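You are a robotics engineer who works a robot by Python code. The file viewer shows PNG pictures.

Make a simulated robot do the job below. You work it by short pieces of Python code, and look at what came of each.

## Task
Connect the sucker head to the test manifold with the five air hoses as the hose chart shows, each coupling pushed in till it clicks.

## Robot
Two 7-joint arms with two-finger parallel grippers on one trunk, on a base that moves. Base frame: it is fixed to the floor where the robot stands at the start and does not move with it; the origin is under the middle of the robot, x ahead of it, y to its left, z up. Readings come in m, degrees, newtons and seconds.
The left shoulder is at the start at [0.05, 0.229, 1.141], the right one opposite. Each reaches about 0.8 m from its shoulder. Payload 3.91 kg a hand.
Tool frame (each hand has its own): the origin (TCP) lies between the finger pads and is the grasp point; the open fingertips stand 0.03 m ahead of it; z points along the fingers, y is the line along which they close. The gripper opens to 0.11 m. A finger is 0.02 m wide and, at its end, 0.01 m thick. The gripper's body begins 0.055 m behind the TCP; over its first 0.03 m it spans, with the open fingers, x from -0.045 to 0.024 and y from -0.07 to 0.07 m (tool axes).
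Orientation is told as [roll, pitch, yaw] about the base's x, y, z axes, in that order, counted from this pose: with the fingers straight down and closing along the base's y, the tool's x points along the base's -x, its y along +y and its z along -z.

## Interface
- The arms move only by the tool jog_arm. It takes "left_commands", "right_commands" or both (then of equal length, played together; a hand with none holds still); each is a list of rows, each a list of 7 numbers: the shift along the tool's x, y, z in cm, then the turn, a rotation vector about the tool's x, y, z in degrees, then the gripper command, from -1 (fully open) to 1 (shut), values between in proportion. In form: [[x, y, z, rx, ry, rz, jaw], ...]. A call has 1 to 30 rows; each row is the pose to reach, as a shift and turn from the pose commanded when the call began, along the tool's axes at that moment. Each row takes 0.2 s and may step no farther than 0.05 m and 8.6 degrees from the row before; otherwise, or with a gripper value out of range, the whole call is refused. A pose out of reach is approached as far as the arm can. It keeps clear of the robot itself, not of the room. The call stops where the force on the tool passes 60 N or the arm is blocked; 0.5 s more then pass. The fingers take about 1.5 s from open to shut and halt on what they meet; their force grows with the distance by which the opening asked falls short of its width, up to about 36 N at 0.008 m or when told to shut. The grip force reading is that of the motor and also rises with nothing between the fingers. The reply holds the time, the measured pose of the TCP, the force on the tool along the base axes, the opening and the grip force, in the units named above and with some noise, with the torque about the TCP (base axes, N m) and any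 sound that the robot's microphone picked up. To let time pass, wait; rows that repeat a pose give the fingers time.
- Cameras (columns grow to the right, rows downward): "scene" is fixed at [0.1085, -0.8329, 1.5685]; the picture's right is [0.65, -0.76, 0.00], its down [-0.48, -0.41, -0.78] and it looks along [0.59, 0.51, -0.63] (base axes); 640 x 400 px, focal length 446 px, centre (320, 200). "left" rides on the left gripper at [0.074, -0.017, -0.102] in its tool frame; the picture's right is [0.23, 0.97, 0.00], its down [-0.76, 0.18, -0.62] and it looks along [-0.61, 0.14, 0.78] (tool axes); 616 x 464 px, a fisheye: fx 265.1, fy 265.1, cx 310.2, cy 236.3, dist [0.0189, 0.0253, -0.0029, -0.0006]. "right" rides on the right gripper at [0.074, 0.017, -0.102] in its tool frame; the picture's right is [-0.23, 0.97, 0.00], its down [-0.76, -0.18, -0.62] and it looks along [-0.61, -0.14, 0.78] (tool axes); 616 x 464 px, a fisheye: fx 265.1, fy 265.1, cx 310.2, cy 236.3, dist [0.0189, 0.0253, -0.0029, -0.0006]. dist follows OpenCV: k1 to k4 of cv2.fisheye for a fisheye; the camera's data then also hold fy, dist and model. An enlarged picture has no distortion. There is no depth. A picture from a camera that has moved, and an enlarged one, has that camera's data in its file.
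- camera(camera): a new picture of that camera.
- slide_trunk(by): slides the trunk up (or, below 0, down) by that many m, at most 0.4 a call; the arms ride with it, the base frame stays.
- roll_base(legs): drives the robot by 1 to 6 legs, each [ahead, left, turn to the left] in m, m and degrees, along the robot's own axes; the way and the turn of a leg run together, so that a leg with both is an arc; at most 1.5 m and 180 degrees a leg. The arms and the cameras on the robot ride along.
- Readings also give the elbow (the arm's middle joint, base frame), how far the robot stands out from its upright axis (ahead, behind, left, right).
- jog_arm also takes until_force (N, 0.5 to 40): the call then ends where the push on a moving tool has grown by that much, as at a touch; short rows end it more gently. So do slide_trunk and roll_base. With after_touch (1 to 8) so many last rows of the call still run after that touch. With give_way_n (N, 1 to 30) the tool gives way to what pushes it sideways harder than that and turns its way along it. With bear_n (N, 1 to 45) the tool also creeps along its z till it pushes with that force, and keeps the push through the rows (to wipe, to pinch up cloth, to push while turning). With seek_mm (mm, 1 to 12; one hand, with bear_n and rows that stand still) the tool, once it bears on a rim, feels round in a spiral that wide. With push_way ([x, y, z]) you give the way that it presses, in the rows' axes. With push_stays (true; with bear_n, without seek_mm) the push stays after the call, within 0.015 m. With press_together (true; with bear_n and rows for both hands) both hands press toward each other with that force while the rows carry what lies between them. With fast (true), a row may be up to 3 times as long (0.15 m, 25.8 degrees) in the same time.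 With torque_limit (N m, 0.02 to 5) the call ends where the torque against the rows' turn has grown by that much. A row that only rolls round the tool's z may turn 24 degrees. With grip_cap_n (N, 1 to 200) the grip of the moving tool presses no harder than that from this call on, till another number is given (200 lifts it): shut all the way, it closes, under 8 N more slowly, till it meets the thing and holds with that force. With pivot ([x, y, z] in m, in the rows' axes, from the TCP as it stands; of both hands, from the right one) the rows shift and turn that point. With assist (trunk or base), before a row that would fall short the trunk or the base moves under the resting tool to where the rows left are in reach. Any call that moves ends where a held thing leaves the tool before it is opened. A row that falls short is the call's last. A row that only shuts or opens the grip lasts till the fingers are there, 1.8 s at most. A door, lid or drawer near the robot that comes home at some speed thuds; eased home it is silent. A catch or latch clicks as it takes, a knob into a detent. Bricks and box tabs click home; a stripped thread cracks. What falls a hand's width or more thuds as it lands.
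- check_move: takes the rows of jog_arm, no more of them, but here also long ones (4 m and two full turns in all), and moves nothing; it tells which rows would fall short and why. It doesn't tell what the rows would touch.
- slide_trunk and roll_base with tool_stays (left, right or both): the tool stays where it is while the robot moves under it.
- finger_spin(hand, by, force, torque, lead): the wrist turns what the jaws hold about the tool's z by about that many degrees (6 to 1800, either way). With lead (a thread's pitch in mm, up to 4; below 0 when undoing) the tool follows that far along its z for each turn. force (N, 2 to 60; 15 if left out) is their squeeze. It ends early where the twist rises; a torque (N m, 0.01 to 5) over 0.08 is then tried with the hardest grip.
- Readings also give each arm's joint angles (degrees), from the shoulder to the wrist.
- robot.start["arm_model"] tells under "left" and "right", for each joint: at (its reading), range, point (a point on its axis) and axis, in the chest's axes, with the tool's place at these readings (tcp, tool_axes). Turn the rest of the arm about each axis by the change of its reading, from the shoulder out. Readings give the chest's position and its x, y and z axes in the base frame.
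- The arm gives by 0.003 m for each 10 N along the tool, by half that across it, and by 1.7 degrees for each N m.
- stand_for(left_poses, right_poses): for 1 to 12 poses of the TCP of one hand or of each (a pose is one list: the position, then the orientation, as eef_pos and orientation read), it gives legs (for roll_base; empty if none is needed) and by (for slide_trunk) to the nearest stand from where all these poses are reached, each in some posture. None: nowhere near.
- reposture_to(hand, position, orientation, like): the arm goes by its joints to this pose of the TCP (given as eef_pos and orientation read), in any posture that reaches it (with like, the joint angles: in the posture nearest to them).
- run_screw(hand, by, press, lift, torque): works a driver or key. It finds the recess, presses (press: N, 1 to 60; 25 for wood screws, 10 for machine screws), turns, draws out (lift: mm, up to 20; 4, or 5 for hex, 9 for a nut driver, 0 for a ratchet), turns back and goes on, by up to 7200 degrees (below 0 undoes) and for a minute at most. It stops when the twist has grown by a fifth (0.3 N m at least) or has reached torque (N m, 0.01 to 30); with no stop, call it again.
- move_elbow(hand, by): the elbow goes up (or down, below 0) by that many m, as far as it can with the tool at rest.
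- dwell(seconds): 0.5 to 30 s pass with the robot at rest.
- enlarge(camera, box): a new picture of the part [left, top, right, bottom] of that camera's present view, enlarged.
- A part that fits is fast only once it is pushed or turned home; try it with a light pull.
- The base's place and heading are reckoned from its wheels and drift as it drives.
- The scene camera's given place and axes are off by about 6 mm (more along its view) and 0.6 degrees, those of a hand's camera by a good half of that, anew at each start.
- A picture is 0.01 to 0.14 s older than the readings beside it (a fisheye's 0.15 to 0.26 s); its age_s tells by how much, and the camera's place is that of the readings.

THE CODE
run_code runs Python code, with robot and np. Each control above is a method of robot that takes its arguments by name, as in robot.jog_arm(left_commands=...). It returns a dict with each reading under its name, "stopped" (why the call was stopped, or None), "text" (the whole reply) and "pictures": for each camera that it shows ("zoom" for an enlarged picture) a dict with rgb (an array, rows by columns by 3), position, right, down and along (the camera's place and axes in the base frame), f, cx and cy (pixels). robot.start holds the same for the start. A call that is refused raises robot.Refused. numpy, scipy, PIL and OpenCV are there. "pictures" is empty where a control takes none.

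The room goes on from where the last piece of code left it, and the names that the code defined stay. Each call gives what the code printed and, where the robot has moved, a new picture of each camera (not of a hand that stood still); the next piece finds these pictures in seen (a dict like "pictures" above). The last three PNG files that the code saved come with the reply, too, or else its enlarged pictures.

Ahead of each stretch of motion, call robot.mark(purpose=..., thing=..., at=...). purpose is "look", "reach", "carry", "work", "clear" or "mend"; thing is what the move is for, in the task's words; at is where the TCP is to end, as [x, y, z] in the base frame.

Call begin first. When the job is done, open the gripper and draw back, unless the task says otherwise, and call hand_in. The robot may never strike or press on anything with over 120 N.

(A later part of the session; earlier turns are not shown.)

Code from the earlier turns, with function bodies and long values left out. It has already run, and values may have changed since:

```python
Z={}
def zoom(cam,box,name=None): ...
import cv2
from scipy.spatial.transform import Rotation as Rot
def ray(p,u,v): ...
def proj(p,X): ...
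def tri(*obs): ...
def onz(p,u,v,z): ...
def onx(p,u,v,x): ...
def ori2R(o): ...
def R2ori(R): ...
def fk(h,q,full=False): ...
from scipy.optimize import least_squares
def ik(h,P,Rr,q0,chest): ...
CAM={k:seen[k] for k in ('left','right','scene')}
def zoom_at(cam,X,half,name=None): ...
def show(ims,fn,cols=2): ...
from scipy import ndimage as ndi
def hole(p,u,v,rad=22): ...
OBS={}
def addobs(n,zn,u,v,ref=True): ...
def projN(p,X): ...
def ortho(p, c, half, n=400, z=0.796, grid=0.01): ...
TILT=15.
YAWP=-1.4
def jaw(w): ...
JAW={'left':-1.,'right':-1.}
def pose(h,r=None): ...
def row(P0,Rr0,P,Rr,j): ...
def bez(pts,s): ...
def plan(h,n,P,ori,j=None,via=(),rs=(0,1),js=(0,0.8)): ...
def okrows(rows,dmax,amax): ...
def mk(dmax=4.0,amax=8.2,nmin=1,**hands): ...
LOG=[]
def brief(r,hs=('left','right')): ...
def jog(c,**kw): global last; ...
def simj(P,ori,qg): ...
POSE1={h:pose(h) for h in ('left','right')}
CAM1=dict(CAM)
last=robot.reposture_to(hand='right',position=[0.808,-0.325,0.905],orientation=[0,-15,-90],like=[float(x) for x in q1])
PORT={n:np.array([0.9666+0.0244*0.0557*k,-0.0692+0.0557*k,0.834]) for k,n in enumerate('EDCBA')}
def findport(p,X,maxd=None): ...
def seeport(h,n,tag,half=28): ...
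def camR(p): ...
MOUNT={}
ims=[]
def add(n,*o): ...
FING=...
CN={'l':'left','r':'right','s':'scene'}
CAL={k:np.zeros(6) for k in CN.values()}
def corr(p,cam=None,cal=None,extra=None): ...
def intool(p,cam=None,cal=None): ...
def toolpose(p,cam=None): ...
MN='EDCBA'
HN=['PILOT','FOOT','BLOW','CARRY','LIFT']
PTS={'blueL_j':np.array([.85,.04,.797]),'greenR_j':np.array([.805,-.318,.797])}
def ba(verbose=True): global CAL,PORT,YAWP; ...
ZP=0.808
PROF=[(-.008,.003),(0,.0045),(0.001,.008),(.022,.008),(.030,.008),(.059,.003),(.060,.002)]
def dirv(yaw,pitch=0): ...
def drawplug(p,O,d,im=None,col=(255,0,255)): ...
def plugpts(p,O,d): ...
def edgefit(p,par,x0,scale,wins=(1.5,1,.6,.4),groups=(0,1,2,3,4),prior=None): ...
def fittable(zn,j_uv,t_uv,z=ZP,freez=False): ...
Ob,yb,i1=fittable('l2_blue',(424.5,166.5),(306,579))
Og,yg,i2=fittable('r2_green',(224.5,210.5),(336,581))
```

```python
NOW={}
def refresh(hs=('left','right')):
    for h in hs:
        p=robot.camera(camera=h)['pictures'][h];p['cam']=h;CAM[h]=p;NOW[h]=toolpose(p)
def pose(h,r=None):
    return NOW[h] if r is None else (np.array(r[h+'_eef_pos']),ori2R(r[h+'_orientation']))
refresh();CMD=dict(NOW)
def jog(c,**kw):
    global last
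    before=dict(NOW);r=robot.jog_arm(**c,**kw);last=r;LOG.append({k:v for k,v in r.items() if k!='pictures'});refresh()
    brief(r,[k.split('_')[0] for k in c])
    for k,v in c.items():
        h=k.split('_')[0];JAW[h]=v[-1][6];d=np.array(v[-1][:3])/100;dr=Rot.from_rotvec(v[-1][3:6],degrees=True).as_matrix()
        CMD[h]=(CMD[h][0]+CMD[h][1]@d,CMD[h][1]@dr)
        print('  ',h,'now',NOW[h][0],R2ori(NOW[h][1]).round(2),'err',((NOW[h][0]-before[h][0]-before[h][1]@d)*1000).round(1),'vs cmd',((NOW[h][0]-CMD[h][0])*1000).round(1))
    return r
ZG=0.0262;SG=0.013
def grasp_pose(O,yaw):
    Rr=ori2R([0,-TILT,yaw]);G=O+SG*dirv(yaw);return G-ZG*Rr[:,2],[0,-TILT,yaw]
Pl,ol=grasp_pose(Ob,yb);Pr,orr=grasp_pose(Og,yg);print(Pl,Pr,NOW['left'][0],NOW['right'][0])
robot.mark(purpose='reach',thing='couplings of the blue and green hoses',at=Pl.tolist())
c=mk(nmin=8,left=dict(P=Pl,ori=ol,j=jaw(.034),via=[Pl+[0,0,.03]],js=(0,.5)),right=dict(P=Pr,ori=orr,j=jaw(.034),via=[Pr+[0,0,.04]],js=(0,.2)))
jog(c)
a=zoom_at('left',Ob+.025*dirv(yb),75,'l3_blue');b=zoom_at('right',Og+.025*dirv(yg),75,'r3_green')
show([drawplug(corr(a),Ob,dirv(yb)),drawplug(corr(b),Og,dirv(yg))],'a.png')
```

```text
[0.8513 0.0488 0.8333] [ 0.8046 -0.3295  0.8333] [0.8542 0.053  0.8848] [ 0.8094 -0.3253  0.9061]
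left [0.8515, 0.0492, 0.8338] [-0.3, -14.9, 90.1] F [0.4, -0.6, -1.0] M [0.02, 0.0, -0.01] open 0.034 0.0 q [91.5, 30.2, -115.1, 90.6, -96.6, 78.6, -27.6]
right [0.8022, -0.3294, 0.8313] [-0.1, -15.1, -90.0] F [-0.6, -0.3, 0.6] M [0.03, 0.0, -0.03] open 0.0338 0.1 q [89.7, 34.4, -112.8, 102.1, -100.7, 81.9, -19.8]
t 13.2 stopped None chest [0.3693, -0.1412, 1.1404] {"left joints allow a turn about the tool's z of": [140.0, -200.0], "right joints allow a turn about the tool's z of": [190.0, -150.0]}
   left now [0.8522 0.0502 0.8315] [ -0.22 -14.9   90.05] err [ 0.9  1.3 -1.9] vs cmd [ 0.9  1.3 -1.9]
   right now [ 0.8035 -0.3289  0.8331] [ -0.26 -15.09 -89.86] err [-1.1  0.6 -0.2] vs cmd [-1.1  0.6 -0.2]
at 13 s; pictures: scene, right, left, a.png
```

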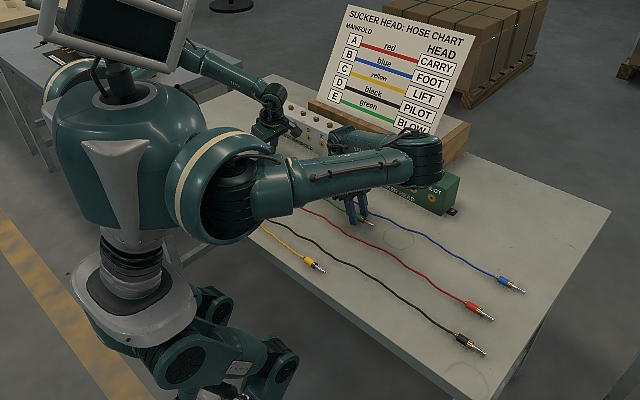

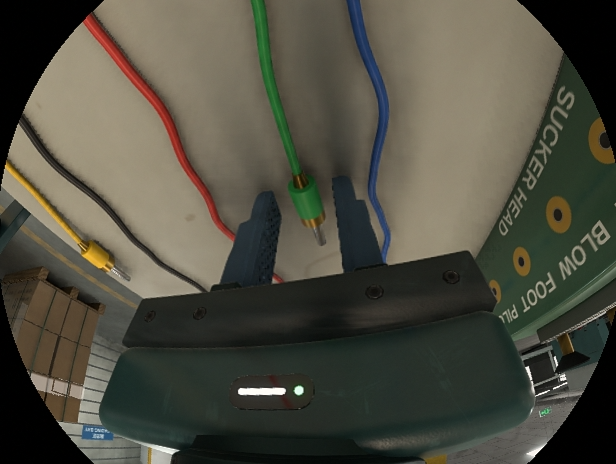

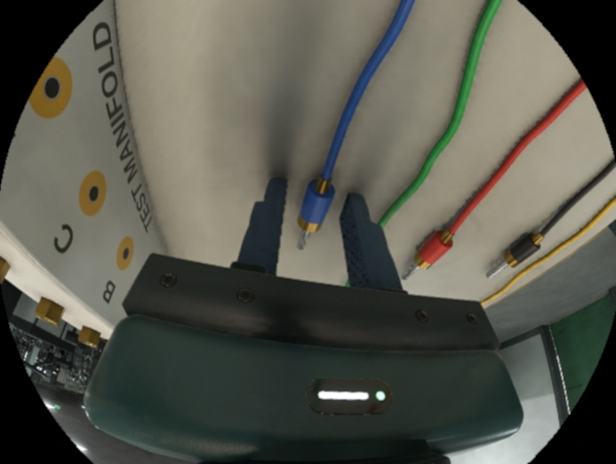

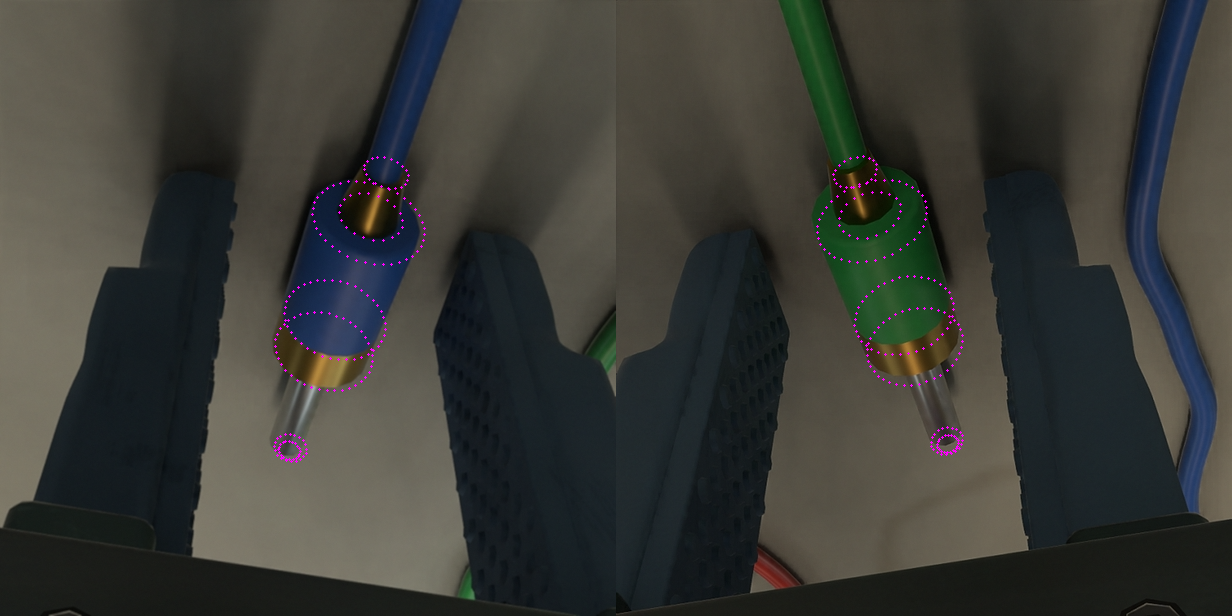

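```python
def findport(p,X,maxd=None):
    im=ndi.gaussian_filter(p['rgb'].astype(float),(1,1,0));R_,G_,B_=im[...,0],im[...,1],im[...,2]
    ring=(R_-B_>0.42*R_)&(R_>1.12*G_)&(G_>0.5*R_)&(R_>35)
    holes=ndi.binary_fill_holes(ring)&~ring;lab,n=ndi.label(holes);e=proj(corr(p),X);best=None
    rp=p['f']*0.003/((X-p['position'])@p['along'])
    for k in range(1,n+1):
        yy,xx=np.nonzero(lab==k)
        if len(xx)<0.4*rp*rp: continue
        d=np.hypot(xx.mean()-e[0],yy.mean()-e[1])
        if best is None or d<best[0]: best=(d,xx.mean(),yy.mean(),len(xx))
    if best is None or best[0]>4*rp: return None
    return hole(p,best[1],best[2],rad=max(12,int(1.6*np.sqrt(best[3]))))
ims=[seeport('left',n,3,34) for n in 'BC']+[seeport('right',n,3,34) for n in ('BLOW','FOOT')]
# H frame: tool frame turned so that x is along the nominal plug axis, z up
RH=ori2R([0,-TILT,0])
def inH(p):
    q=intool(p)
    for k in ('position','right','down','along'): q[k]=RH@q[k]
    return q
OH0=ZG*RH[:,2]-[SG,0,0];print('nominal',OH0)
def fithand(h,zn,x0=None,pitch_sd=3.,z_sd=.003,wins=(2.5,1.5,1,.6,.4)):
    P,Rr=pose(h);p=inH(zoom_at(h,P+Rr@RH.T@(OH0+[.022,0,0]),55,zn))
    x0=np.r_[OH0,0,0] if x0 is None else np.array(x0)
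    x,res=edgefit(p,lambda x:(x[:3],dirv(x[3],x[4])),x0,[.001,.001,.001,1,1],wins=wins,prior=lambda x:[.1*(x[4]-x0[4])/pitch_sd,.1*(x[2]-x0[2])/z_sd])
    print(zn,'O',(x[:3]*1000).round(1),'yaw,pitch',x[3:].round(1),'tip',((x[:3]+.06*dirv(x[3],x[4]))*1000).round(1),res)
    return x,drawplug(p,x[:3],dirv(x[3],x[4]))
xl0,i1=fithand('left','l3_h',pitch_sd=.1);xr0,i2=fithand('right','r3_h',pitch_sd=.1)
jog(dict(left_commands=[[0,0,0,0,0,0,1]],right_commands=[[0,0,0,0,0,0,1]]))
xl,i3=fithand('left','l4_h',xl0);xr,i4=fithand('right','r4_h',xr0)
show([i1,i2,i3,i4],'a.png')
```

```text
nominal [-0.0062  0.     -0.0253]
l3_h O [ -4.6   1.  -26.3] yaw,pitch [-0.4  0. ] tip [ 55.4   0.6 -26.3] {0: 0.03, 1: 0.15, 2: 0.05, 3: 0.06, 4: 0.04}
r3_h O [ -6.8   0.7 -26.4] yaw,pitch [ 0.6 -0. ] tip [ 53.2   1.4 -26.5] {0: 0.02, 1: 0.11, 2: 0.03, 3: 0.03, 4: 0.03}
left [0.8515, 0.0492, 0.8338] [-0.3, -14.9, 90.1] F [-0.4, 1.0, -0.3] M [0.05, -0.01, -0.01] open 0.0145 36.0 q [91.6, 30.2, -115.1, 90.6, -96.6, 78.5, -27.6]
right [0.8023, -0.3294, 0.8313] [-0.1, -15.1, -90.0] F [0.9, 0.2, -0.3] M [0.01, -0.03, 0.03] open 0.0148 35.1 q [89.7, 34.4, -112.8, 102.1, -100.7, 81.9, -19.8]
t 13.9 stopped None chest [0.3694, -0.1412, 1.1404] {'left_mean force': [0.04, 0.0, -0.05], 'right_mean force': [0.15, -0.06, 0.46], "left joints allow a turn about the tool's z of": [140.0, -200.0], "right joints allow a turn about the tool's z of": [190.0, -150.0]}
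   left now [0.8522 0.0503 0.8314] [ -0.23 -14.89  90.05] err [ 0.   0.1 -0. ] vs cmd [ 0.9  1.4 -1.9]
   right now [ 0.8035 -0.3289  0.8332] [ -0.24 -15.09 -89.86] err [0.  0.  0.1] vs cmd [-1.1  0.6 -0.1]
l4_h O [ -1.3   1.1 -29. ] yaw,pitch [-2.2  0.2] tip [ 58.6  -1.2 -28.8] {0: 0.19, 1: 0.24, 2: 0.1, 3: 0.18, 4: 0.18}
r4_h O [-11.2   0.1 -21.8] yaw,pitch [ 2.4 -1.8] tip [ 48.7   2.7 -23.7] {0: 0.23, 1: 0.14, 2: 0.18, 3: 0.15, 4: 0.09}
at 14 s; pictures: scene, right, left, a.png
```

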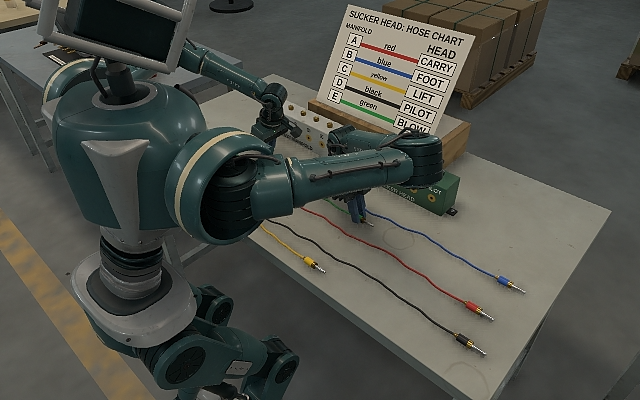

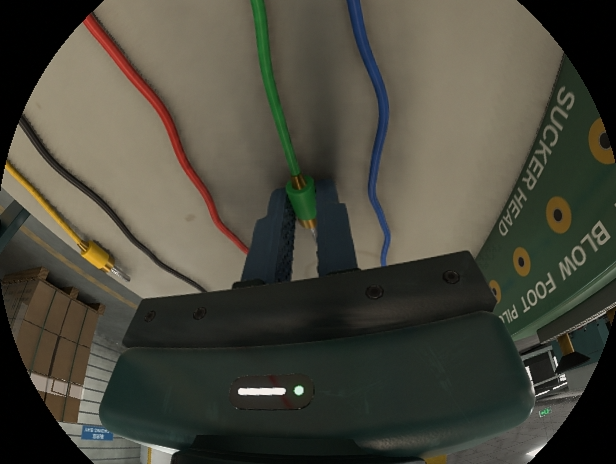

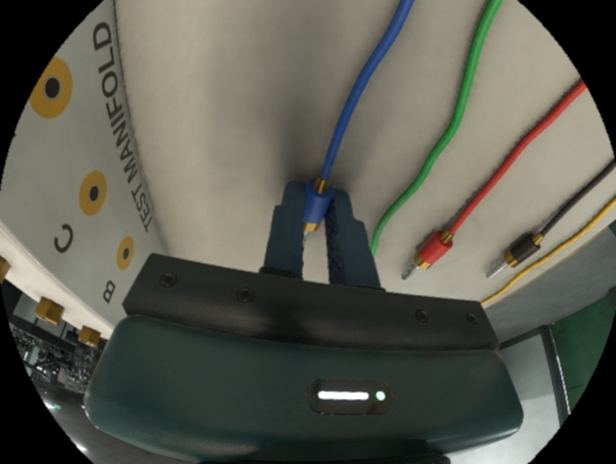

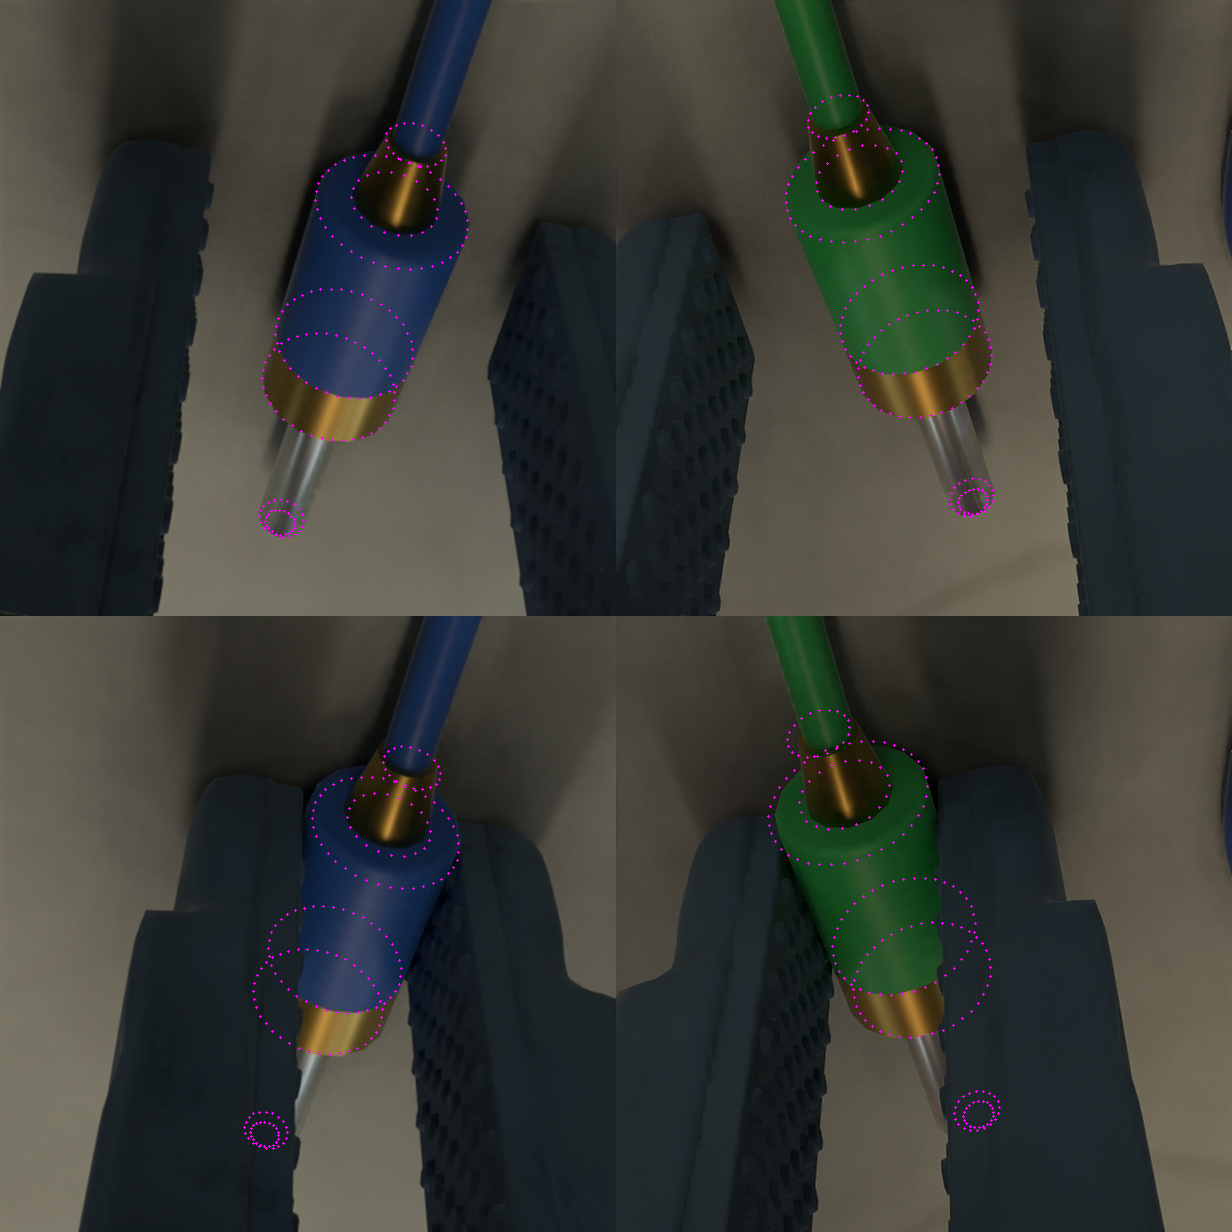

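```python
def plugpts(p,O,d):
    v=p['position']-O;v=v-(v@d)*d;D=np.linalg.norm(v);e2=v/D;e1=np.cross(d,e2);X=[];T=[];G=[]
    for g,(ss,r_) in enumerate(((np.linspace(.003,.028,12),.0079),(np.linspace(.042,.057,8),.003))):
        for s in ss:
            for sg in (-1,1):
                c=r_/D;X.append(O+s*d+r_*(c*e2+sg*np.sqrt(1-c*c)*e1));T.append(d);G.append(g)
    for g,(s,r_,aa) in enumerate(((.022,.0079,np.linspace(-65,65,14)),(.030,.0079,[-70,-60,-50,-40,-30,-10,10,30,40,50,60,70]),(.0595,.0026,np.linspace(-45,45,5)),(0,.0045,np.linspace(-70,70,10)),(-.008,.0029,np.linspace(-50,50,6)))):
        for a in np.radians(aa): X.append(O+s*d+r_*(np.cos(a)*e2+np.sin(a)*e1));T.append(-np.sin(a)*e2+np.cos(a)*e1);G.append(g+2)
    X=np.array(X);G=np.array(G)
    if p.get('closed'):
        Xt=X@RH;c=p['position']@RH;t=np.clip((c[0]-.011)/(c[0]-Xt[:,0]),0,1);y=(c[1]+t*(Xt[:,1]-c[1]))*np.sign(c[1]);G=np.where(y>.0066,-1,G)
    return X,np.array(T),G
import warnings;warnings.filterwarnings('ignore')
def fithand(h,zn,x0=None,pitch_sd=3.,z_sd=.003,wins=(2,1.2,.8,.5,.4),closed=True,new=True):
    P,Rr=pose(h);p=inH(zoom_at(h,P+Rr@RH.T@(OH0+[.022,0,0]),55,zn) if new else Z[zn]);p['closed']=closed
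    x0=np.r_[OH0,0,0] if x0 is None else np.array(x0)
    if closed: x0[1]=0;x0[3]=0
    x,res=edgefit(p,lambda x:(x[:3],dirv(x[3],x[4])),x0,[.001,.001,.001,1,1],wins=wins,groups=range(7),prior=lambda x:[.1*(x[4]-x0[4])/pitch_sd,.1*(x[2]-x0[2])/z_sd])
    print(zn,'O',(x[:3]*1000).round(1),'yaw,pitch',x[3:].round(1),'tip',((x[:3]+.06*dirv(x[3],x[4]))*1000).round(1),res)
    return x,drawplug(p,x[:3],dirv(x[3],x[4]))
xl0,_=fithand('left','l3_h',pitch_sd=.1,closed=False,new=False);xr0,_=fithand('right','r3_h',pitch_sd=.1,closed=False,new=False)
HOLD={}
HOLD['left'],_=fithand('left','l4_h',xl0,z_sd=.0002,new=False,wins=(1,.6,.4));HOLD['right'],_=fithand('right','r4_h',xr0,z_sd=.0002,new=False,wins=(1,.6,.4))
def pre_pose(h,n,gap):
    x=HOLD[h];ori=[0,-TILT+x[4],YAWP-x[3]];Rr=ori2R(ori);tip=RH.T@(x[:3]+.06*dirv(x[3],x[4]))
    return PORT[n]-gap*dirv(YAWP)-Rr@tip,ori
Pl,ol=pre_pose('left','B',.010);Pr,orr=pre_pose('right','BLOW',.010);print(Pl,ol,Pr,orr)
c=mk(left=dict(P=Pl,ori=ol,via=[NOW['left'][0]+[0,0,.05],Pl+[-.035,0,.005]],rs=(0.08,.95)),right=dict(P=Pr,ori=orr,via=[NOW['right'][0]+[0,0,.05],Pr+[-.05,0,.005]],rs=(0.08,.95)))
print(len(c['left_commands']),robot.check_move(**c)['text'])
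robot.mark(purpose='carry',thing='blue hose coupling to manifold B, green hose coupling to head BLOW',at=Pl.tolist())
jog(c)
xl,i1=fithand('left','l5_h',HOLD['left'],z_sd=.0002,wins=(1,.6,.4));xr,i2=fithand('right','r5_h',HOLD['right'],z_sd=.0002,wins=(1,.6,.4))
show([i1,i2],'a.png')
```

```text
l3_h O [ -6.5   0.6 -24.7] yaw,pitch [-0.3 -0.1] tip [ 53.5   0.3 -24.8] {0: 0.04, 1: 0.09, 2: 0.05, 3: 0.04, 4: 0.12, 5: 0.06, 6: 0.26}
r3_h O [ -8.3   1.  -25.1] yaw,pitch [ 0.6 -0.2] tip [ 51.7   1.6 -25.3] {0: 0.03, 1: 0.1, 2: 0.05, 3: 0.05, 4: 0.15, 5: 0.06, 6: 0.08}
l4_h O [ -6.5  -0.2 -24.7] yaw,pitch [-0.8  0.4] tip [ 53.4  -1.  -24.3] {0: 0.05, 1: 0.45, 2: 0.05, 3: 0.01, 4: nan, 5: 0.05, 6: 0.25}
r4_h O [ -8.   -0.2 -25.1] yaw,pitch [0.1 0. ] tip [ 52.   -0.1 -25.1] {0: 0.05, 1: 0.07, 2: 0.03, 3: 0.04, 4: nan, 5: 0.03, 6: 0.09}
[0.9008 0.0937 0.87  ] [0, np.float64(-14.64028994091598), np.float64(-0.6804336214640416)] [ 0.8911 -0.3416  0.8704] [0, np.float64(-14.99621356485074), np.float64(-1.5346056642244048)]
16 every row is in reach
left [0.9008, 0.0929, 0.8693] [-0.2, -14.6, -0.7] F [0.1, 0.2, 0.2] M [-0.03, 0.0, 0.03] open 0.0145 35.8 q [98.0, 44.2, -117.1, 95.0, -98.4, 58.8, -126.3]
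right [0.8908, -0.3422, 0.869] [0.3, -15.2, -1.5] F [0.1, 0.0, -0.2] M [-0.03, -0.04, 0.01] open 0.0148 36.2 q [95.7, 40.9, -114.0, 97.3, -102.4, 61.4, -117.4]
t 17.6 stopped None chest [0.3694, -0.1412, 1.1408] {"left joints allow a turn about the tool's z of": [40.0, -300.0], "right joints allow a turn about the tool's z of": [290.0, -50.0]}
   left now [0.9009 0.0943 0.8701] [  0.04 -14.58  -0.68] err [0.1 0.6 0.1] vs cmd [ 1.   1.9 -1.6]
   right now [ 0.892  -0.3411  0.8706] [  0.16 -15.19  -1.53] err [0.9 0.5 0.2] vs cmd [-0.   0.7 -0.3]
l5_h O [ -6.7  -0.4 -24.7] yaw,pitch [-0.2  0.8] tip [ 53.3  -0.6 -23.9] {0: 0.05, 1: 0.13, 2: 0.05, 3: 0.05, 4: nan, 5: 0.06, 6: 0.07}
r5_h O [ -8.1   0.1 -25.1] yaw,pitch [-0.1  0.3] tip [ 51.9  -0.1 -24.8] {0: 0.09, 1: 0.11, 2: 0.04, 3: 0.04, 4: nan, 5: 0.03, 6: 0.18}
at 18 s; pictures: scene, right, left, a.png
```

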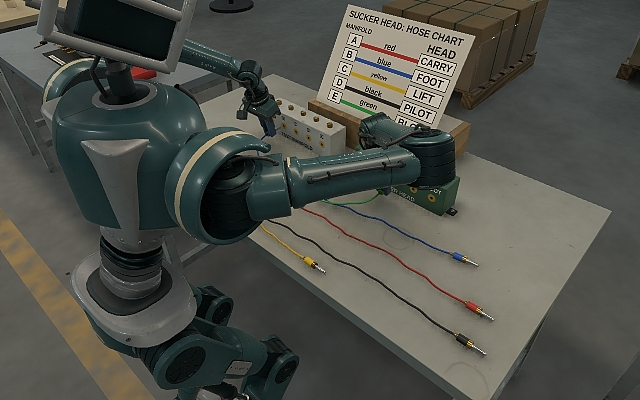

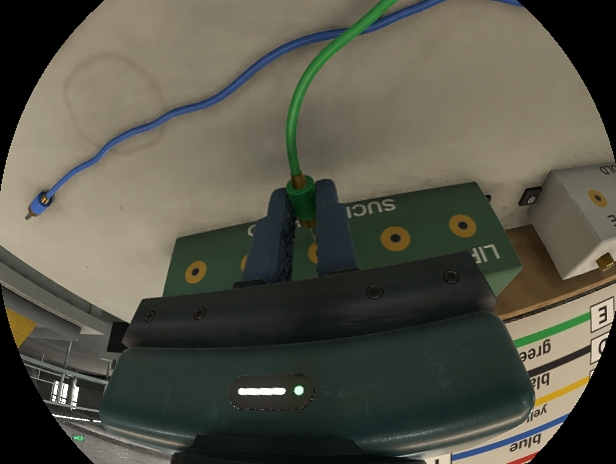

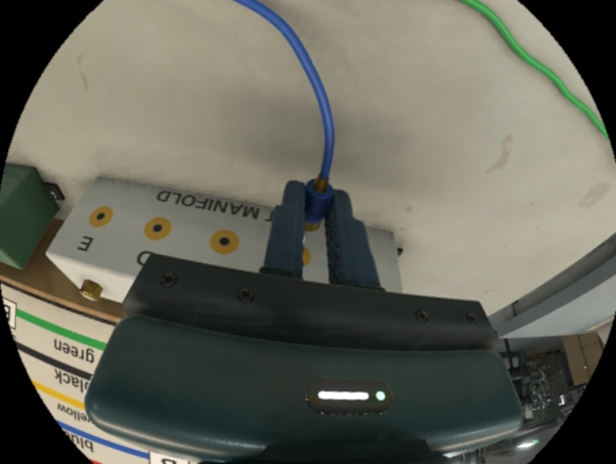

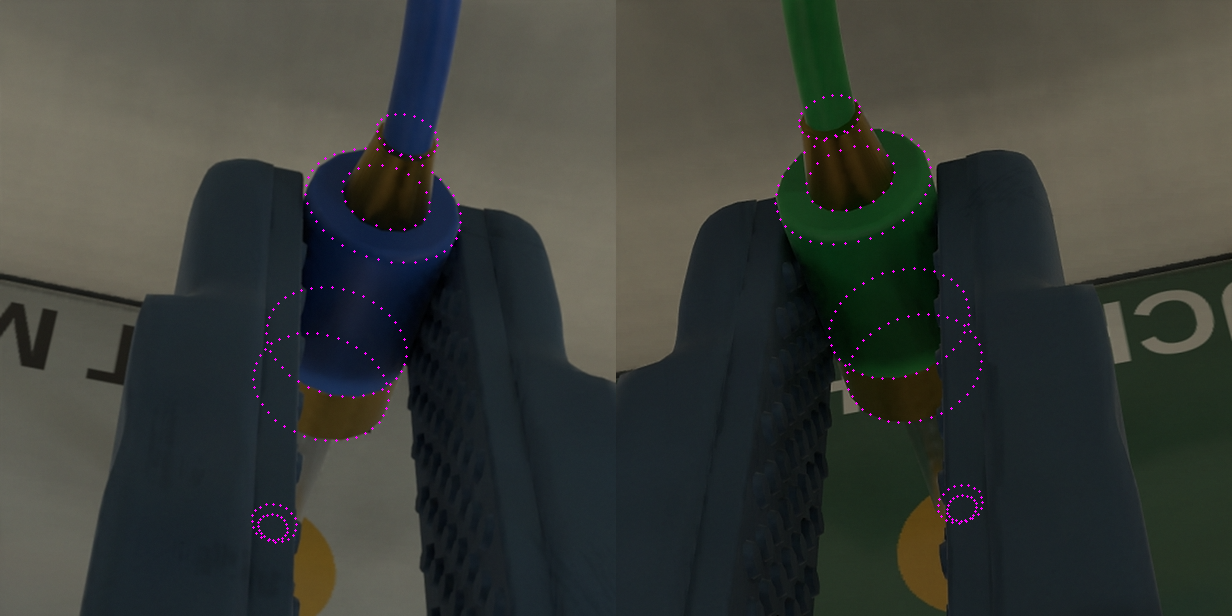

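```python
HOLD['left']=np.array([-.0066,-.0002,-.0247,-.2,.4]);HOLD['right']=np.array([-.0081,0,-.0251,0,.1])
ims=[seeport('left',n,5,30) for n in 'CDE']+[seeport('right',n,5,30) for n in ('LIFT','CARRY','PILOT')]
ba()
def offset(h,n,tag):
    A=np.zeros((3,3));b=np.zeros(3)
    for m in PORT:
        for zn,u,v in OBS[m]:
            if zn==f'{h[0]}{tag}_{m}':
                o,d=ray(corr(Z[zn]),u,v);M=(np.eye(3)-np.outer(d,d))/.0003**2;A+=M;b+=M@(o-PORT[m])
    t=np.linalg.solve(A+np.eye(3)/.0008**2,b)
    P,Rr=pose(h);x=HOLD[h];tip=P+Rr@RH.T@(x[:3]+.06*dirv(x[3],x[4]));Rp=Rot.from_euler('z',YAWP,degrees=True).as_matrix()
    e=Rp.T@(PORT[n]+t-tip);print(h,n,'view shift',(t*1000).round(1),'port-tip (along, left, up) mm',(e*1000).round(1),'axis',(Rp.T@Rr@RH.T@dirv(x[3],x[4])).round(3))
    return e
el=offset('left','B',5);er=offset('right','BLOW',5)
show([cv2.resize(i,(308,308)) for i in ims],'a.png',3)
```

```text
res blueL_j l2_blue 0.66
  res blueL_j r1_blue 0.73
left [-2.8275 -1.7883 -5.372 ] [-0.1683 -0.0831  0.1976]
right [ 2.5543 -1.7658 -6.0797] [-0.4398  0.0339 -0.2125]
scene [-1.4075 -3.605  -1.4616] [-0.5707 -0.9778  0.2926]
ports [ 0.9635  0.0377  0.9539 -0.3433  0.8444  0.0551  0.0552 -0.0255] sd [0.0005 0.0005 0.0005 0.0004 0.0008 0.0001 0.0001 0.0017] yaw -1.460289191302677
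finger [ 0.0097  0.0008  0.0302 -0.0001]
{'blueL_j': array([0.8508, 0.0365, 0.8074]), 'greenR_j': array([ 0.8045, -0.314 ,  0.8076])} [0.0005 0.0005 0.0009]
{'l1': array([0.7, 0.4, 0.5]), 'l2': array([-0.3,  0.4,  0.2]), 'l3': array([-0.2,  0.7, -0.3]), 'l5': array([-0.4, -0.3, -0.7]), 'r1': array([-0.9,  0.1,  0.6]), 'r2': array([-0.1, -0.9, -0.4]), 'r3': array([-0. ,  0.6,  0.2]), 'r5': array([-0.4, -0.6,  0.1])} cost 35.166009428864854
left B view shift [ 0.8  0.7 -0.2] port-tip (along, left, up) mm [11.5  0.5 -1.3] axis [ 1.    0.01 -0.  ]
right BLOW view shift [0.5 0.4 0.7] port-tip (along, left, up) mm [10.4 -0.2 -0.7] axis [ 1.    -0.     0.005]
at 18 s; pictures: a.png
```

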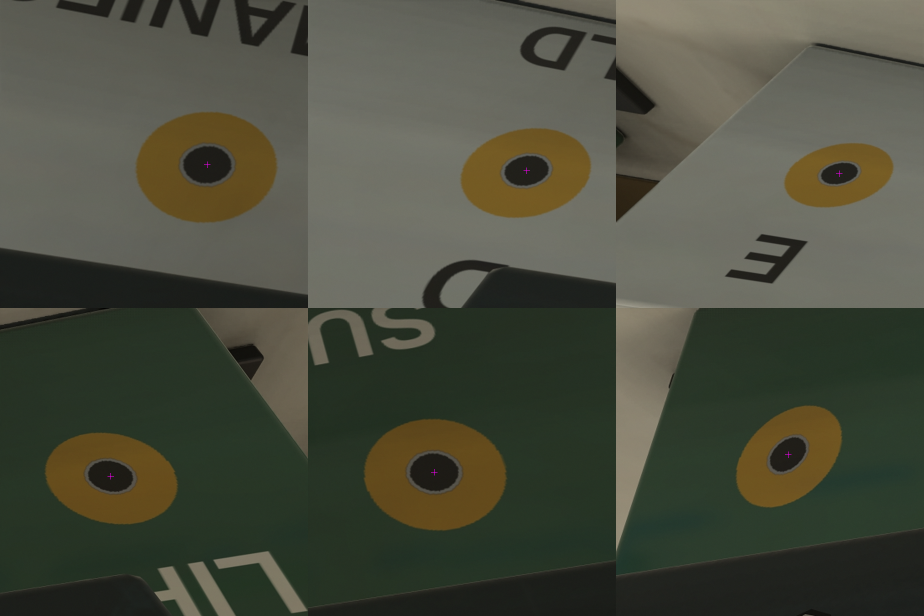

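```python
def line(h,pts,j=None):
    P,Rr=pose(h);Rp=Rot.from_euler('z',YAWP,degrees=True).as_matrix()
    return [row(P,Rr,P+Rp@np.array(q),Rr,JAW[h] if j is None else j) for q in pts]
def ins_pts(e,depth,step=.004,n=None):
    tot=e[0]+depth;n=n or int(np.ceil(tot/step))
    return [[s,*(e[1:]*min(1,s/(0.6*e[0])))] for s in np.linspace(0,tot,n+1)[1:]]
def depth(h,n):
    P,Rr=pose(h);x=HOLD[h];tip=P+Rr@RH.T@(x[:3]+.06*dirv(x[3],x[4]));Rp=Rot.from_euler('z',YAWP,degrees=True).as_matrix()
    e=Rp.T@(tip-PORT[n]);print('  depth',h,n,(e*1000).round(1));return e
robot.mark(purpose='work',thing='green hose coupling into head port BLOW',at=pre_pose('right','BLOW',-.03)[0].tolist())
r=jog(dict(right_commands=line('right',ins_pts(er,.030))),until_force=6);print(r['text']);depth('right','BLOW')
xr,i2=fithand('right','r6_h',HOLD['right'],z_sd=.0002,wins=(1,.6,.4));show([i2],'a.png')
```

```text
right [0.9194, -0.3423, 0.8695] [0.2, -15.3, -1.5] F [1.4, 1.1, 0.4] M [0.05, -0.06, 0.04] open 0.0148 36.0 q [94.4, 37.9, -112.6, 89.8, -99.7, 61.0, -122.5]
t 20.2 stopped stopped in row 10 (right hand): the force on the tool changed by as much as was asked; the commanded pose now lies on the row's line, as far along as the tool got chest [0.3696, -0.1411, 1.1408] {"right joints allow a turn about the tool's z of": [300.0, -50.0], 'stopped in row 10 (right hand)': "the force on the tool changed by as much as was asked; the commanded pose now lies on the row's line, as far along as the tool got"}
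   right now [ 0.9208 -0.3415  0.87  ] [  0.2  -15.34  -1.53] err [-11.6   0.8   0.1] vs cmd [-11.6   1.3  -0.2]
time_s: 20.2
left_eef_pos: [0.901, 0.093, 0.8691]
left_orientation: [-0.2, -14.6, -0.6]
left_ft_force: [0.1, -0.5, 0.6]
left_moment: [-0.03, -0.03, 0.0]
left_opening: 0.0145
left_gripper_force: 35.7
left_joint angles: [98.0, 44.2, -117.2, 95.0, -98.4, 58.8, -126.2]
left_elbow: [0.6503, 0.291, 1.1662]
right_eef_pos: [0.9194, -0.3423, 0.8695]
right_orientation: [0.2, -15.3, -1.5]
right_ft_force: [1.4, 1.1, 0.4]
right_moment: [0.05, -0.06, 0.04]
right_opening: 0.0148
right_gripper_force: 36.0
right_joint angles: [94.4, 37.9, -112.6, 89.8, -99.7, 61.0, -122.5]
right_elbow: [0.6759, -0.5499, 1.1528]
right joints allow a turn about the tool's z of: [300.0, -50.0]
trunk travel left (down, up): [-0.361, 0.142]
robot x, y, heading: [0.369, -0.1457, 0.3]
stands out: [0.579, 0.295, 0.505, 0.477]
chest position: [0.3696, -0.1411, 1.1408]
chest axes: [[1.0, -0.001, -0.0001], [0.001, 1.0, -0.0001], [0.0001, 0.0001, 1.0]]
stopped in row 10 (right hand): the force on the tool changed by as much as was asked; the commanded pose now lies on the row's line, as far along as the tool got
  depth right BLOW [19.   1.   0.9]
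r6_h O [ -8.1   0.1 -25. ] yaw,pitch [-0.3  0.3] tip [ 51.9  -0.2 -24.7] {0: 0.05, 1: 0.06, 2: 0.05, 3: 0.04, 4: nan, 5: 0.04, 6: 0.36}
at 20 s; pictures: scene, right, a.png
```

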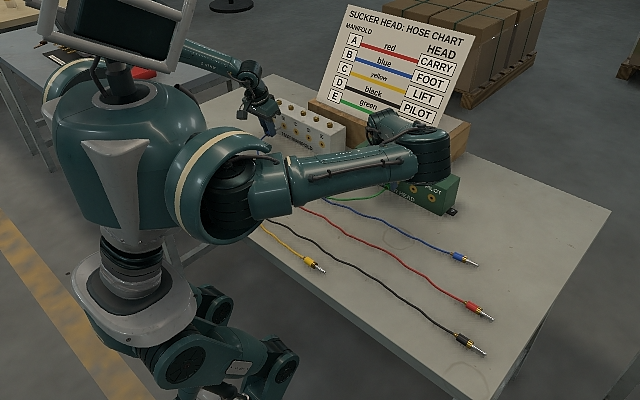

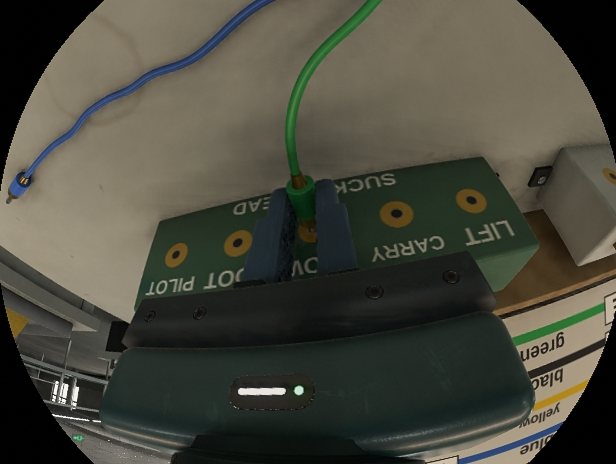

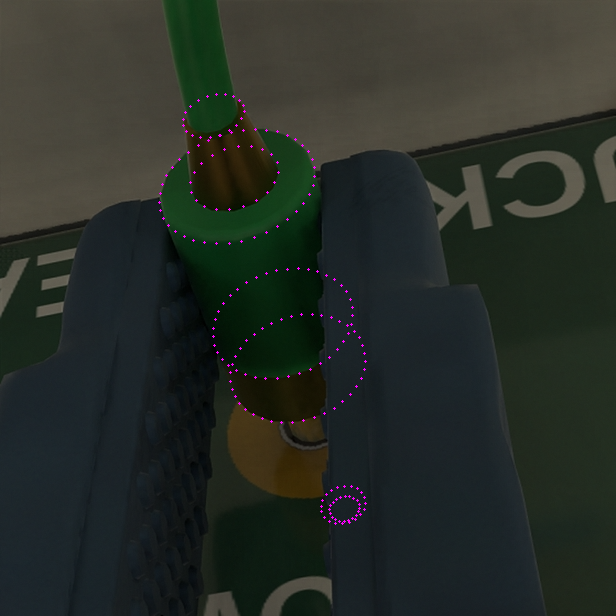

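```python
r=jog(dict(right_commands=line('right',[[s,0,0] for s in np.arange(1,8)*.002])),until_force=25);depth('right','BLOW')
xr,i2=fithand('right','r7_h',HOLD['right'],z_sd=.0002,wins=(1,.6,.4));show([i2],'a.png')
```

```text
right [0.9296, -0.3407, 0.8697] [0.1, -14.8, -1.5] F [-10.2, 0.7, 2.8] M [-0.01, 0.11, -0.05] open 0.0148 36.1 q [93.9, 36.5, -112.0, 86.4, -98.1, 61.4, -124.9]
t 22.0 stopped None chest [0.3676, -0.142, 1.1412] {"right joints allow a turn about the tool's z of": [300.0, -40.0]}
   right now [ 0.9294 -0.3415  0.8701] [  0.15 -14.73  -1.51] err [-5.4  0.4  0.1] vs cmd [-17.    1.7  -0.1]
  depth right BLOW [27.2  1.2  0.5]
r7_h O [ -8.   -0.  -25.1] yaw,pitch [-0.2 -0. ] tip [ 52.   -0.3 -25.1] {0: 0.04, 1: 0.3, 2: 0.05, 3: 0.12, 4: nan, 5: 0.02, 6: 0.15}
at 22 s; pictures: scene, right, a.png
```

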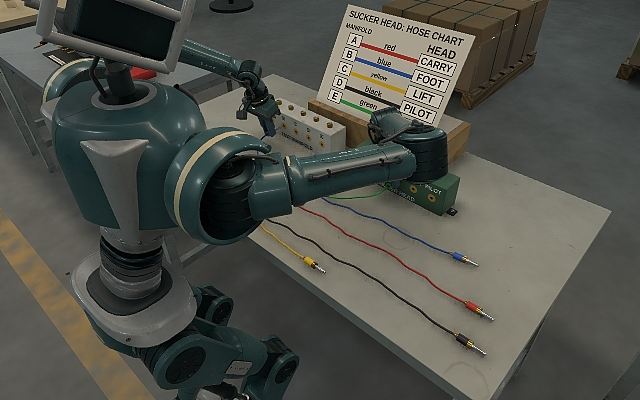

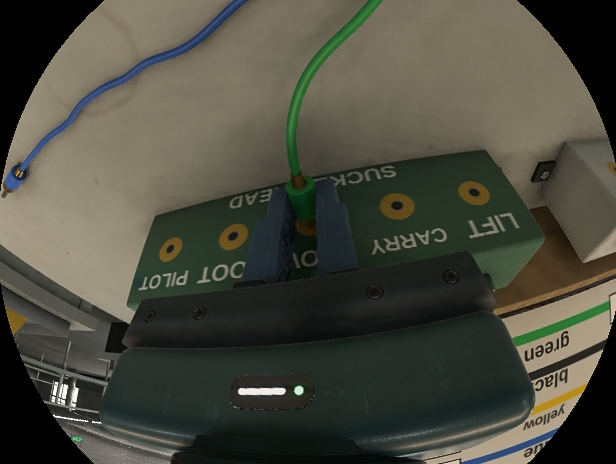

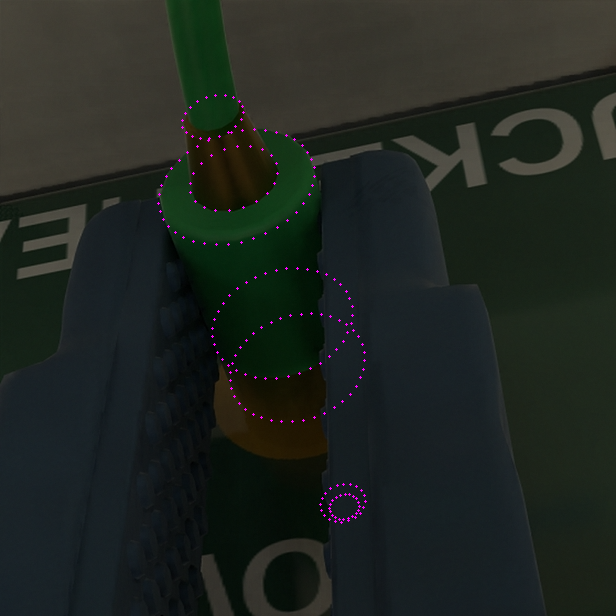

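```python
r=jog(dict(right_commands=line('right',[[s,0,0] for s in np.arange(1,6)*.002])),until_force=16);depth('right','BLOW')
xr,i2=fithand('right','r8_h',HOLD['right'],z_sd=.0002,wins=(1,.6,.4));show([i2],'a.png')
```

```text
right [0.9308, -0.3419, 0.87] [-0.2, -14.3, -1.3] F [-4.3, -0.2, 1.8] M [-0.01, 0.04, 0.01] open 0.0148 35.9 q [93.7, 36.1, -111.7, 85.6, -97.6, 62.0, -125.5]
t 23.7 stopped stopped in row 5 (right hand): the force on the tool changed by as much as was asked; the commanded pose now lies on the row's line, as far along as the tool got chest [0.3688, -0.1422, 1.1415] {"right joints allow a turn about the tool's z of": [300.0, -40.0], 'heard': 'snap', 'stopped in row 5 (right hand)': "the force on the tool changed by as much as was asked; the commanded pose now lies on the row's line, as far along as the tool got"}
   right now [ 0.9306 -0.3422  0.8697] [ -0.17 -14.29  -1.37] err [-8.7 -0.4 -0.4] vs cmd [-25.7   1.2  -0.5]
  depth right BLOW [28.4  0.5 -0.3]
r8_h O [ -8.4   0.1 -25.1] yaw,pitch [-0.1  1.1] tip [ 51.6  -0.1 -23.9] {0: 0.06, 1: 0.17, 2: 0.04, 3: 0.03, 4: nan, 5: 0.03, 6: 0.35}
at 24 s; pictures: scene, a.png
```

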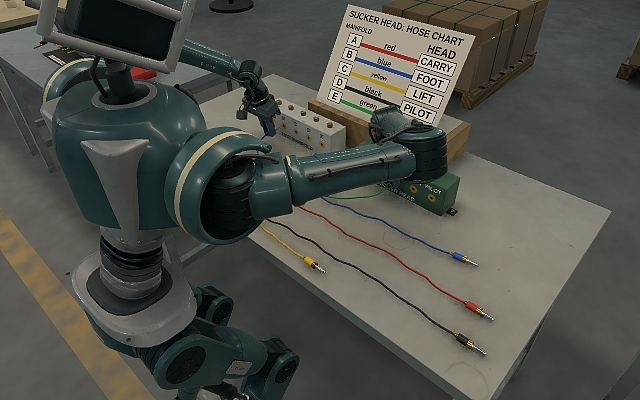

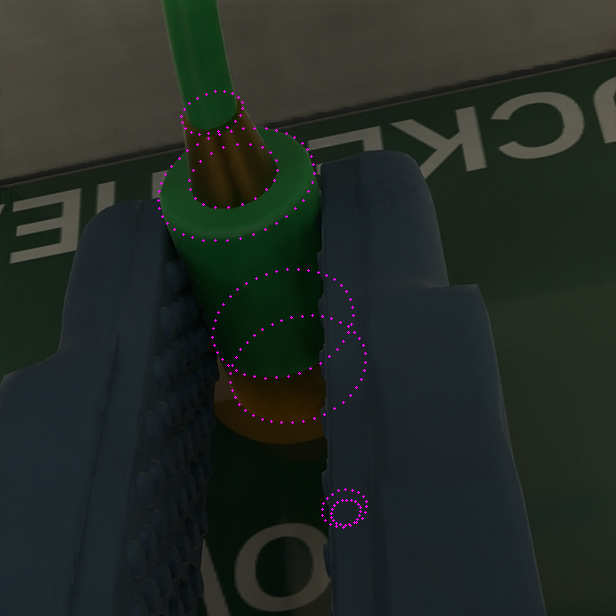

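```python
r=jog(dict(right_commands=line('right',[[-.002,0,0],[-.004,0,0]])),until_force=12);depth('right','BLOW')
xr,i2=fithand('right','r9_h',HOLD['right'],z_sd=.0002,wins=(1,.6,.4));show([Z['r8_h'],Z['r9_h']],'a.png')
```

```text
right [0.9306, -0.3416, 0.8685] [0.1, -15.3, -1.5] F [2.6, -0.5, 0.0] M [0.0, 0.0, 0.05] open 0.0148 36.4 q [93.8, 36.7, -111.9, 86.7, -98.9, 61.2, -124.4]
t 24.4 stopped None chest [0.3693, -0.1422, 1.1415] {"right joints allow a turn about the tool's z of": [300.0, -40.0]}
   right now [ 0.9304 -0.3428  0.8694] [  0.17 -15.29  -1.44] err [ 3.7 -0.7 -0.3] vs cmd [-22.    0.6  -0.8]
  depth right BLOW [28.5  0.1  0.3]
r9_h O [ -8.3   0.  -25.1] yaw,pitch [-0.1  0.7] tip [ 51.7  -0.1 -24.3] {0: 0.07, 1: 0.15, 2: 0.04, 3: 0.04, 4: nan, 5: 0.06, 6: 0.1}
at 24 s; pictures: scene, a.png
```

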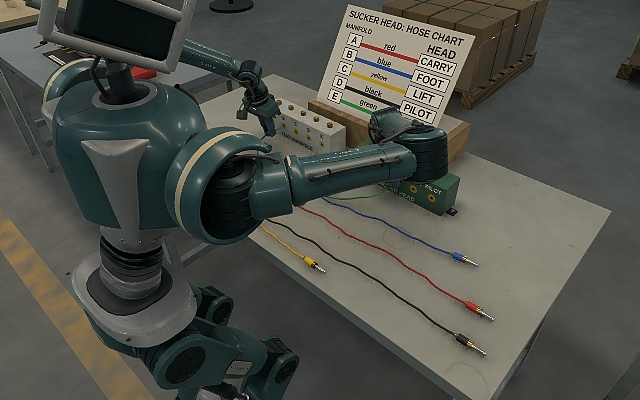

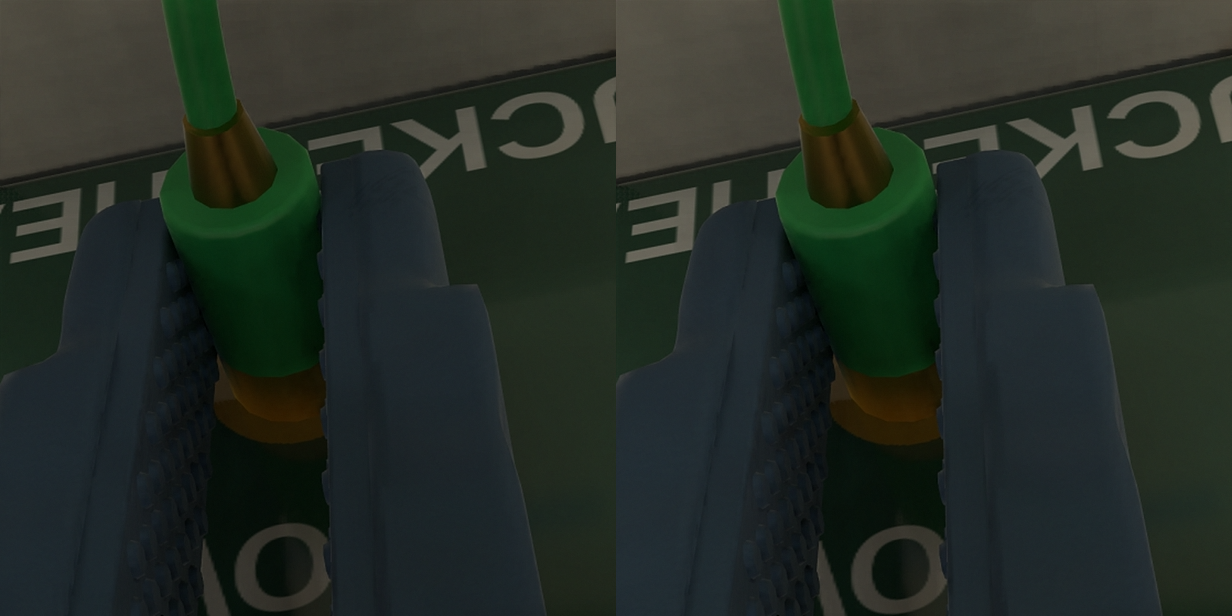

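```python
r=jog(dict(right_commands=line('right',[[-.003,0,0]])),until_force=8);e=depth('right','BLOW')
assert e[0]>.0275
def release(h,w=.034):
    f=last[h+'_ft_force'][0];s=float(np.clip(f*.00055,0,.005))
    rows=line(h,[[s,0,0]])+line(h,[[s,0,0]],j=jaw(w))
    return jog({h+'_commands':rows})
robot.mark(purpose='clear',thing='green hose coupling',at=NOW['right'][0].tolist())
release('right')
def insert(h,n,e,what):
    robot.mark(purpose='work',thing=f'{what} hose coupling into port {n}',at=pre_pose(h,n,-.029)[0].tolist())
    r=jog({h+'_commands':line(h,ins_pts(e,.008,.0048))},until_force=6);d=depth(h,n)
    if r['stopped']: print('MET SOMETHING');return False
    tot=.029+.017-d[0];k=int(np.ceil(tot/.004))
    r=jog({h+'_commands':line(h,[[s,0,0] for s in np.linspace(0,tot,k+1)[1:]])},until_force=26);d=depth(h,n)
    print('HEARD',r.get('heard'));return bool(r.get('heard'))
def tug(h,n,F=7):
    d0=depth(h,n);s=(F-last[h+'_ft_force'][0])*.00058
    r=jog({h+'_commands':line(h,[[-s/2,0,0],[-s,0,0]])},until_force=20);d=depth(h,n)
    ok=d0[0]-d[0]<.001 and r[h+'_ft_force'][0]>F-3;print('HOLDS',ok);return ok
for n in 'CDE': seeport('left',n,6,30)
el=offset('left','B',6)
if insert('left','B',el,'blue'): tug('left','B')
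xl,i1=fithand('left','l9_h',HOLD['left'],z_sd=.0002,wins=(1,.6,.4));show([Z['l9_h'],zoom_at('right',PORT['BLOW']-[.01,0,0],55)],'a.png')
```

```text
right [0.9304, -0.3416, 0.8683] [0.3, -15.5, -1.5] F [9.8, 1.0, -0.6] M [0.0, -0.07, 0.03] open 0.0148 35.9 q [93.8, 37.0, -111.9, 87.3, -99.4, 60.9, -123.9]
t 24.9 stopped None chest [0.3709, -0.143, 1.1418] {"right joints allow a turn about the tool's z of": [300.0, -50.0]}
   right now [ 0.9316 -0.3422  0.8683] [  0.23 -15.61  -1.5 ] err [ 4.2  0.4 -1.2] vs cmd [-17.8   1.   -1.9]
  depth right BLOW [29.9  0.6 -0.6]
right [0.9304, -0.3431, 0.8685] [0.0, -15.3, -1.5] F [-0.3, -0.7, 0.0] M [-0.01, -0.01, 0.0] open 0.0336 0.0 q [93.6, 36.5, -111.9, 86.5, -99.1, 61.2, -124.3]
t 25.8 stopped None chest [0.3686, -0.1422, 1.1399] {"right joints allow a turn about the tool's z of": [300.0, -40.0]}
   right now [ 0.931  -0.341   0.8681] [ -0.16 -15.27  -1.55] err [-5.6  1.4 -0.2] vs cmd [-23.4   2.3  -2.1]
left B view shift [-0.5 -0.7  0.1] port-tip (along, left, up) mm [12.2  0.3 -1.5] axis [ 1.     0.012 -0.001]
left [0.9197, 0.0921, 0.8699] [-0.2, -14.5, -0.7] F [0.1, 0.0, -0.1] M [-0.01, 0.02, 0.01] open 0.0145 35.4 q [96.8, 41.7, -116.1, 89.6, -96.3, 58.7, -129.6]
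t 27.2 stopped None chest [0.3686, -0.1423, 1.1399] {"left joints allow a turn about the tool's z of": [40.0, -300.0]}
   left now [0.92   0.0921 0.8693] [ -0.07 -14.53  -0.54] err [ 0.8 -0.8  0. ] vs cmd [-0.1 -0.1 -0.9]
  depth left B [ 8.3 -1.4  0.2]
left [0.9425, 0.092, 0.8706] [0.0, -13.6, -0.9] F [-7.5, 1.3, 4.2] M [-0.02, 0.04, -0.03] open 0.0145 36.3 q [95.1, 38.4, -114.4, 82.1, -92.9, 59.8, -134.9]
t 29.9 stopped stopped in row 10 (left hand): the force on the tool changed by as much as was asked; the commanded pose now lies on the row's line, as far along as the tool got chest [0.3675, -0.1412, 1.1426] {"left joints allow a turn about the tool's z of": [30.0, -310.0], 'heard': 'snap', 'stopped in row 10 (left hand)': "the force on the tool changed by as much as was asked; the commanded pose now lies on the row's line, as far along as the tool got"}
   left now [0.9421 0.0925 0.8697] [  0.16 -13.65  -0.95] err [-15.6   1.4   0.4] vs cmd [-15.6   1.2  -0.5]
  depth left B [30.  -0.7 -0.2]
HEARD snap
  depth left B [30.  -0.7 -0.2]
left [0.9419, 0.0919, 0.8689] [-0.1, -14.9, -0.8] F [10.8, 0.2, 0.1] M [0.02, -0.06, -0.02] open 0.0145 36.0 q [95.4, 39.3, -114.6, 84.0, -94.7, 58.8, -133.1]
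t 30.5 stopped None chest [0.3705, -0.1418, 1.1417] {"left joints allow a turn about the tool's z of": [40.0, -300.0]}
   left now [0.942  0.0935 0.868 ] [  0.04 -14.76  -0.8 ] err [ 8.3  0.8 -1.7] vs cmd [-7.3  2.1 -2. ]
  depth left B [30.4  0.4 -0.9]
HOLDS True
l9_h O [ -7.3  -0.5 -24.6] yaw,pitch [-0.5  2.3] tip [ 52.6  -1.  -22.2] {0: 0.04, 1: 0.23, 2: 0.04, 3: 0.05, 4: nan, 5: 0.13, 6: 0.15}
at 31 s; pictures: scene, right, left, a.png
```

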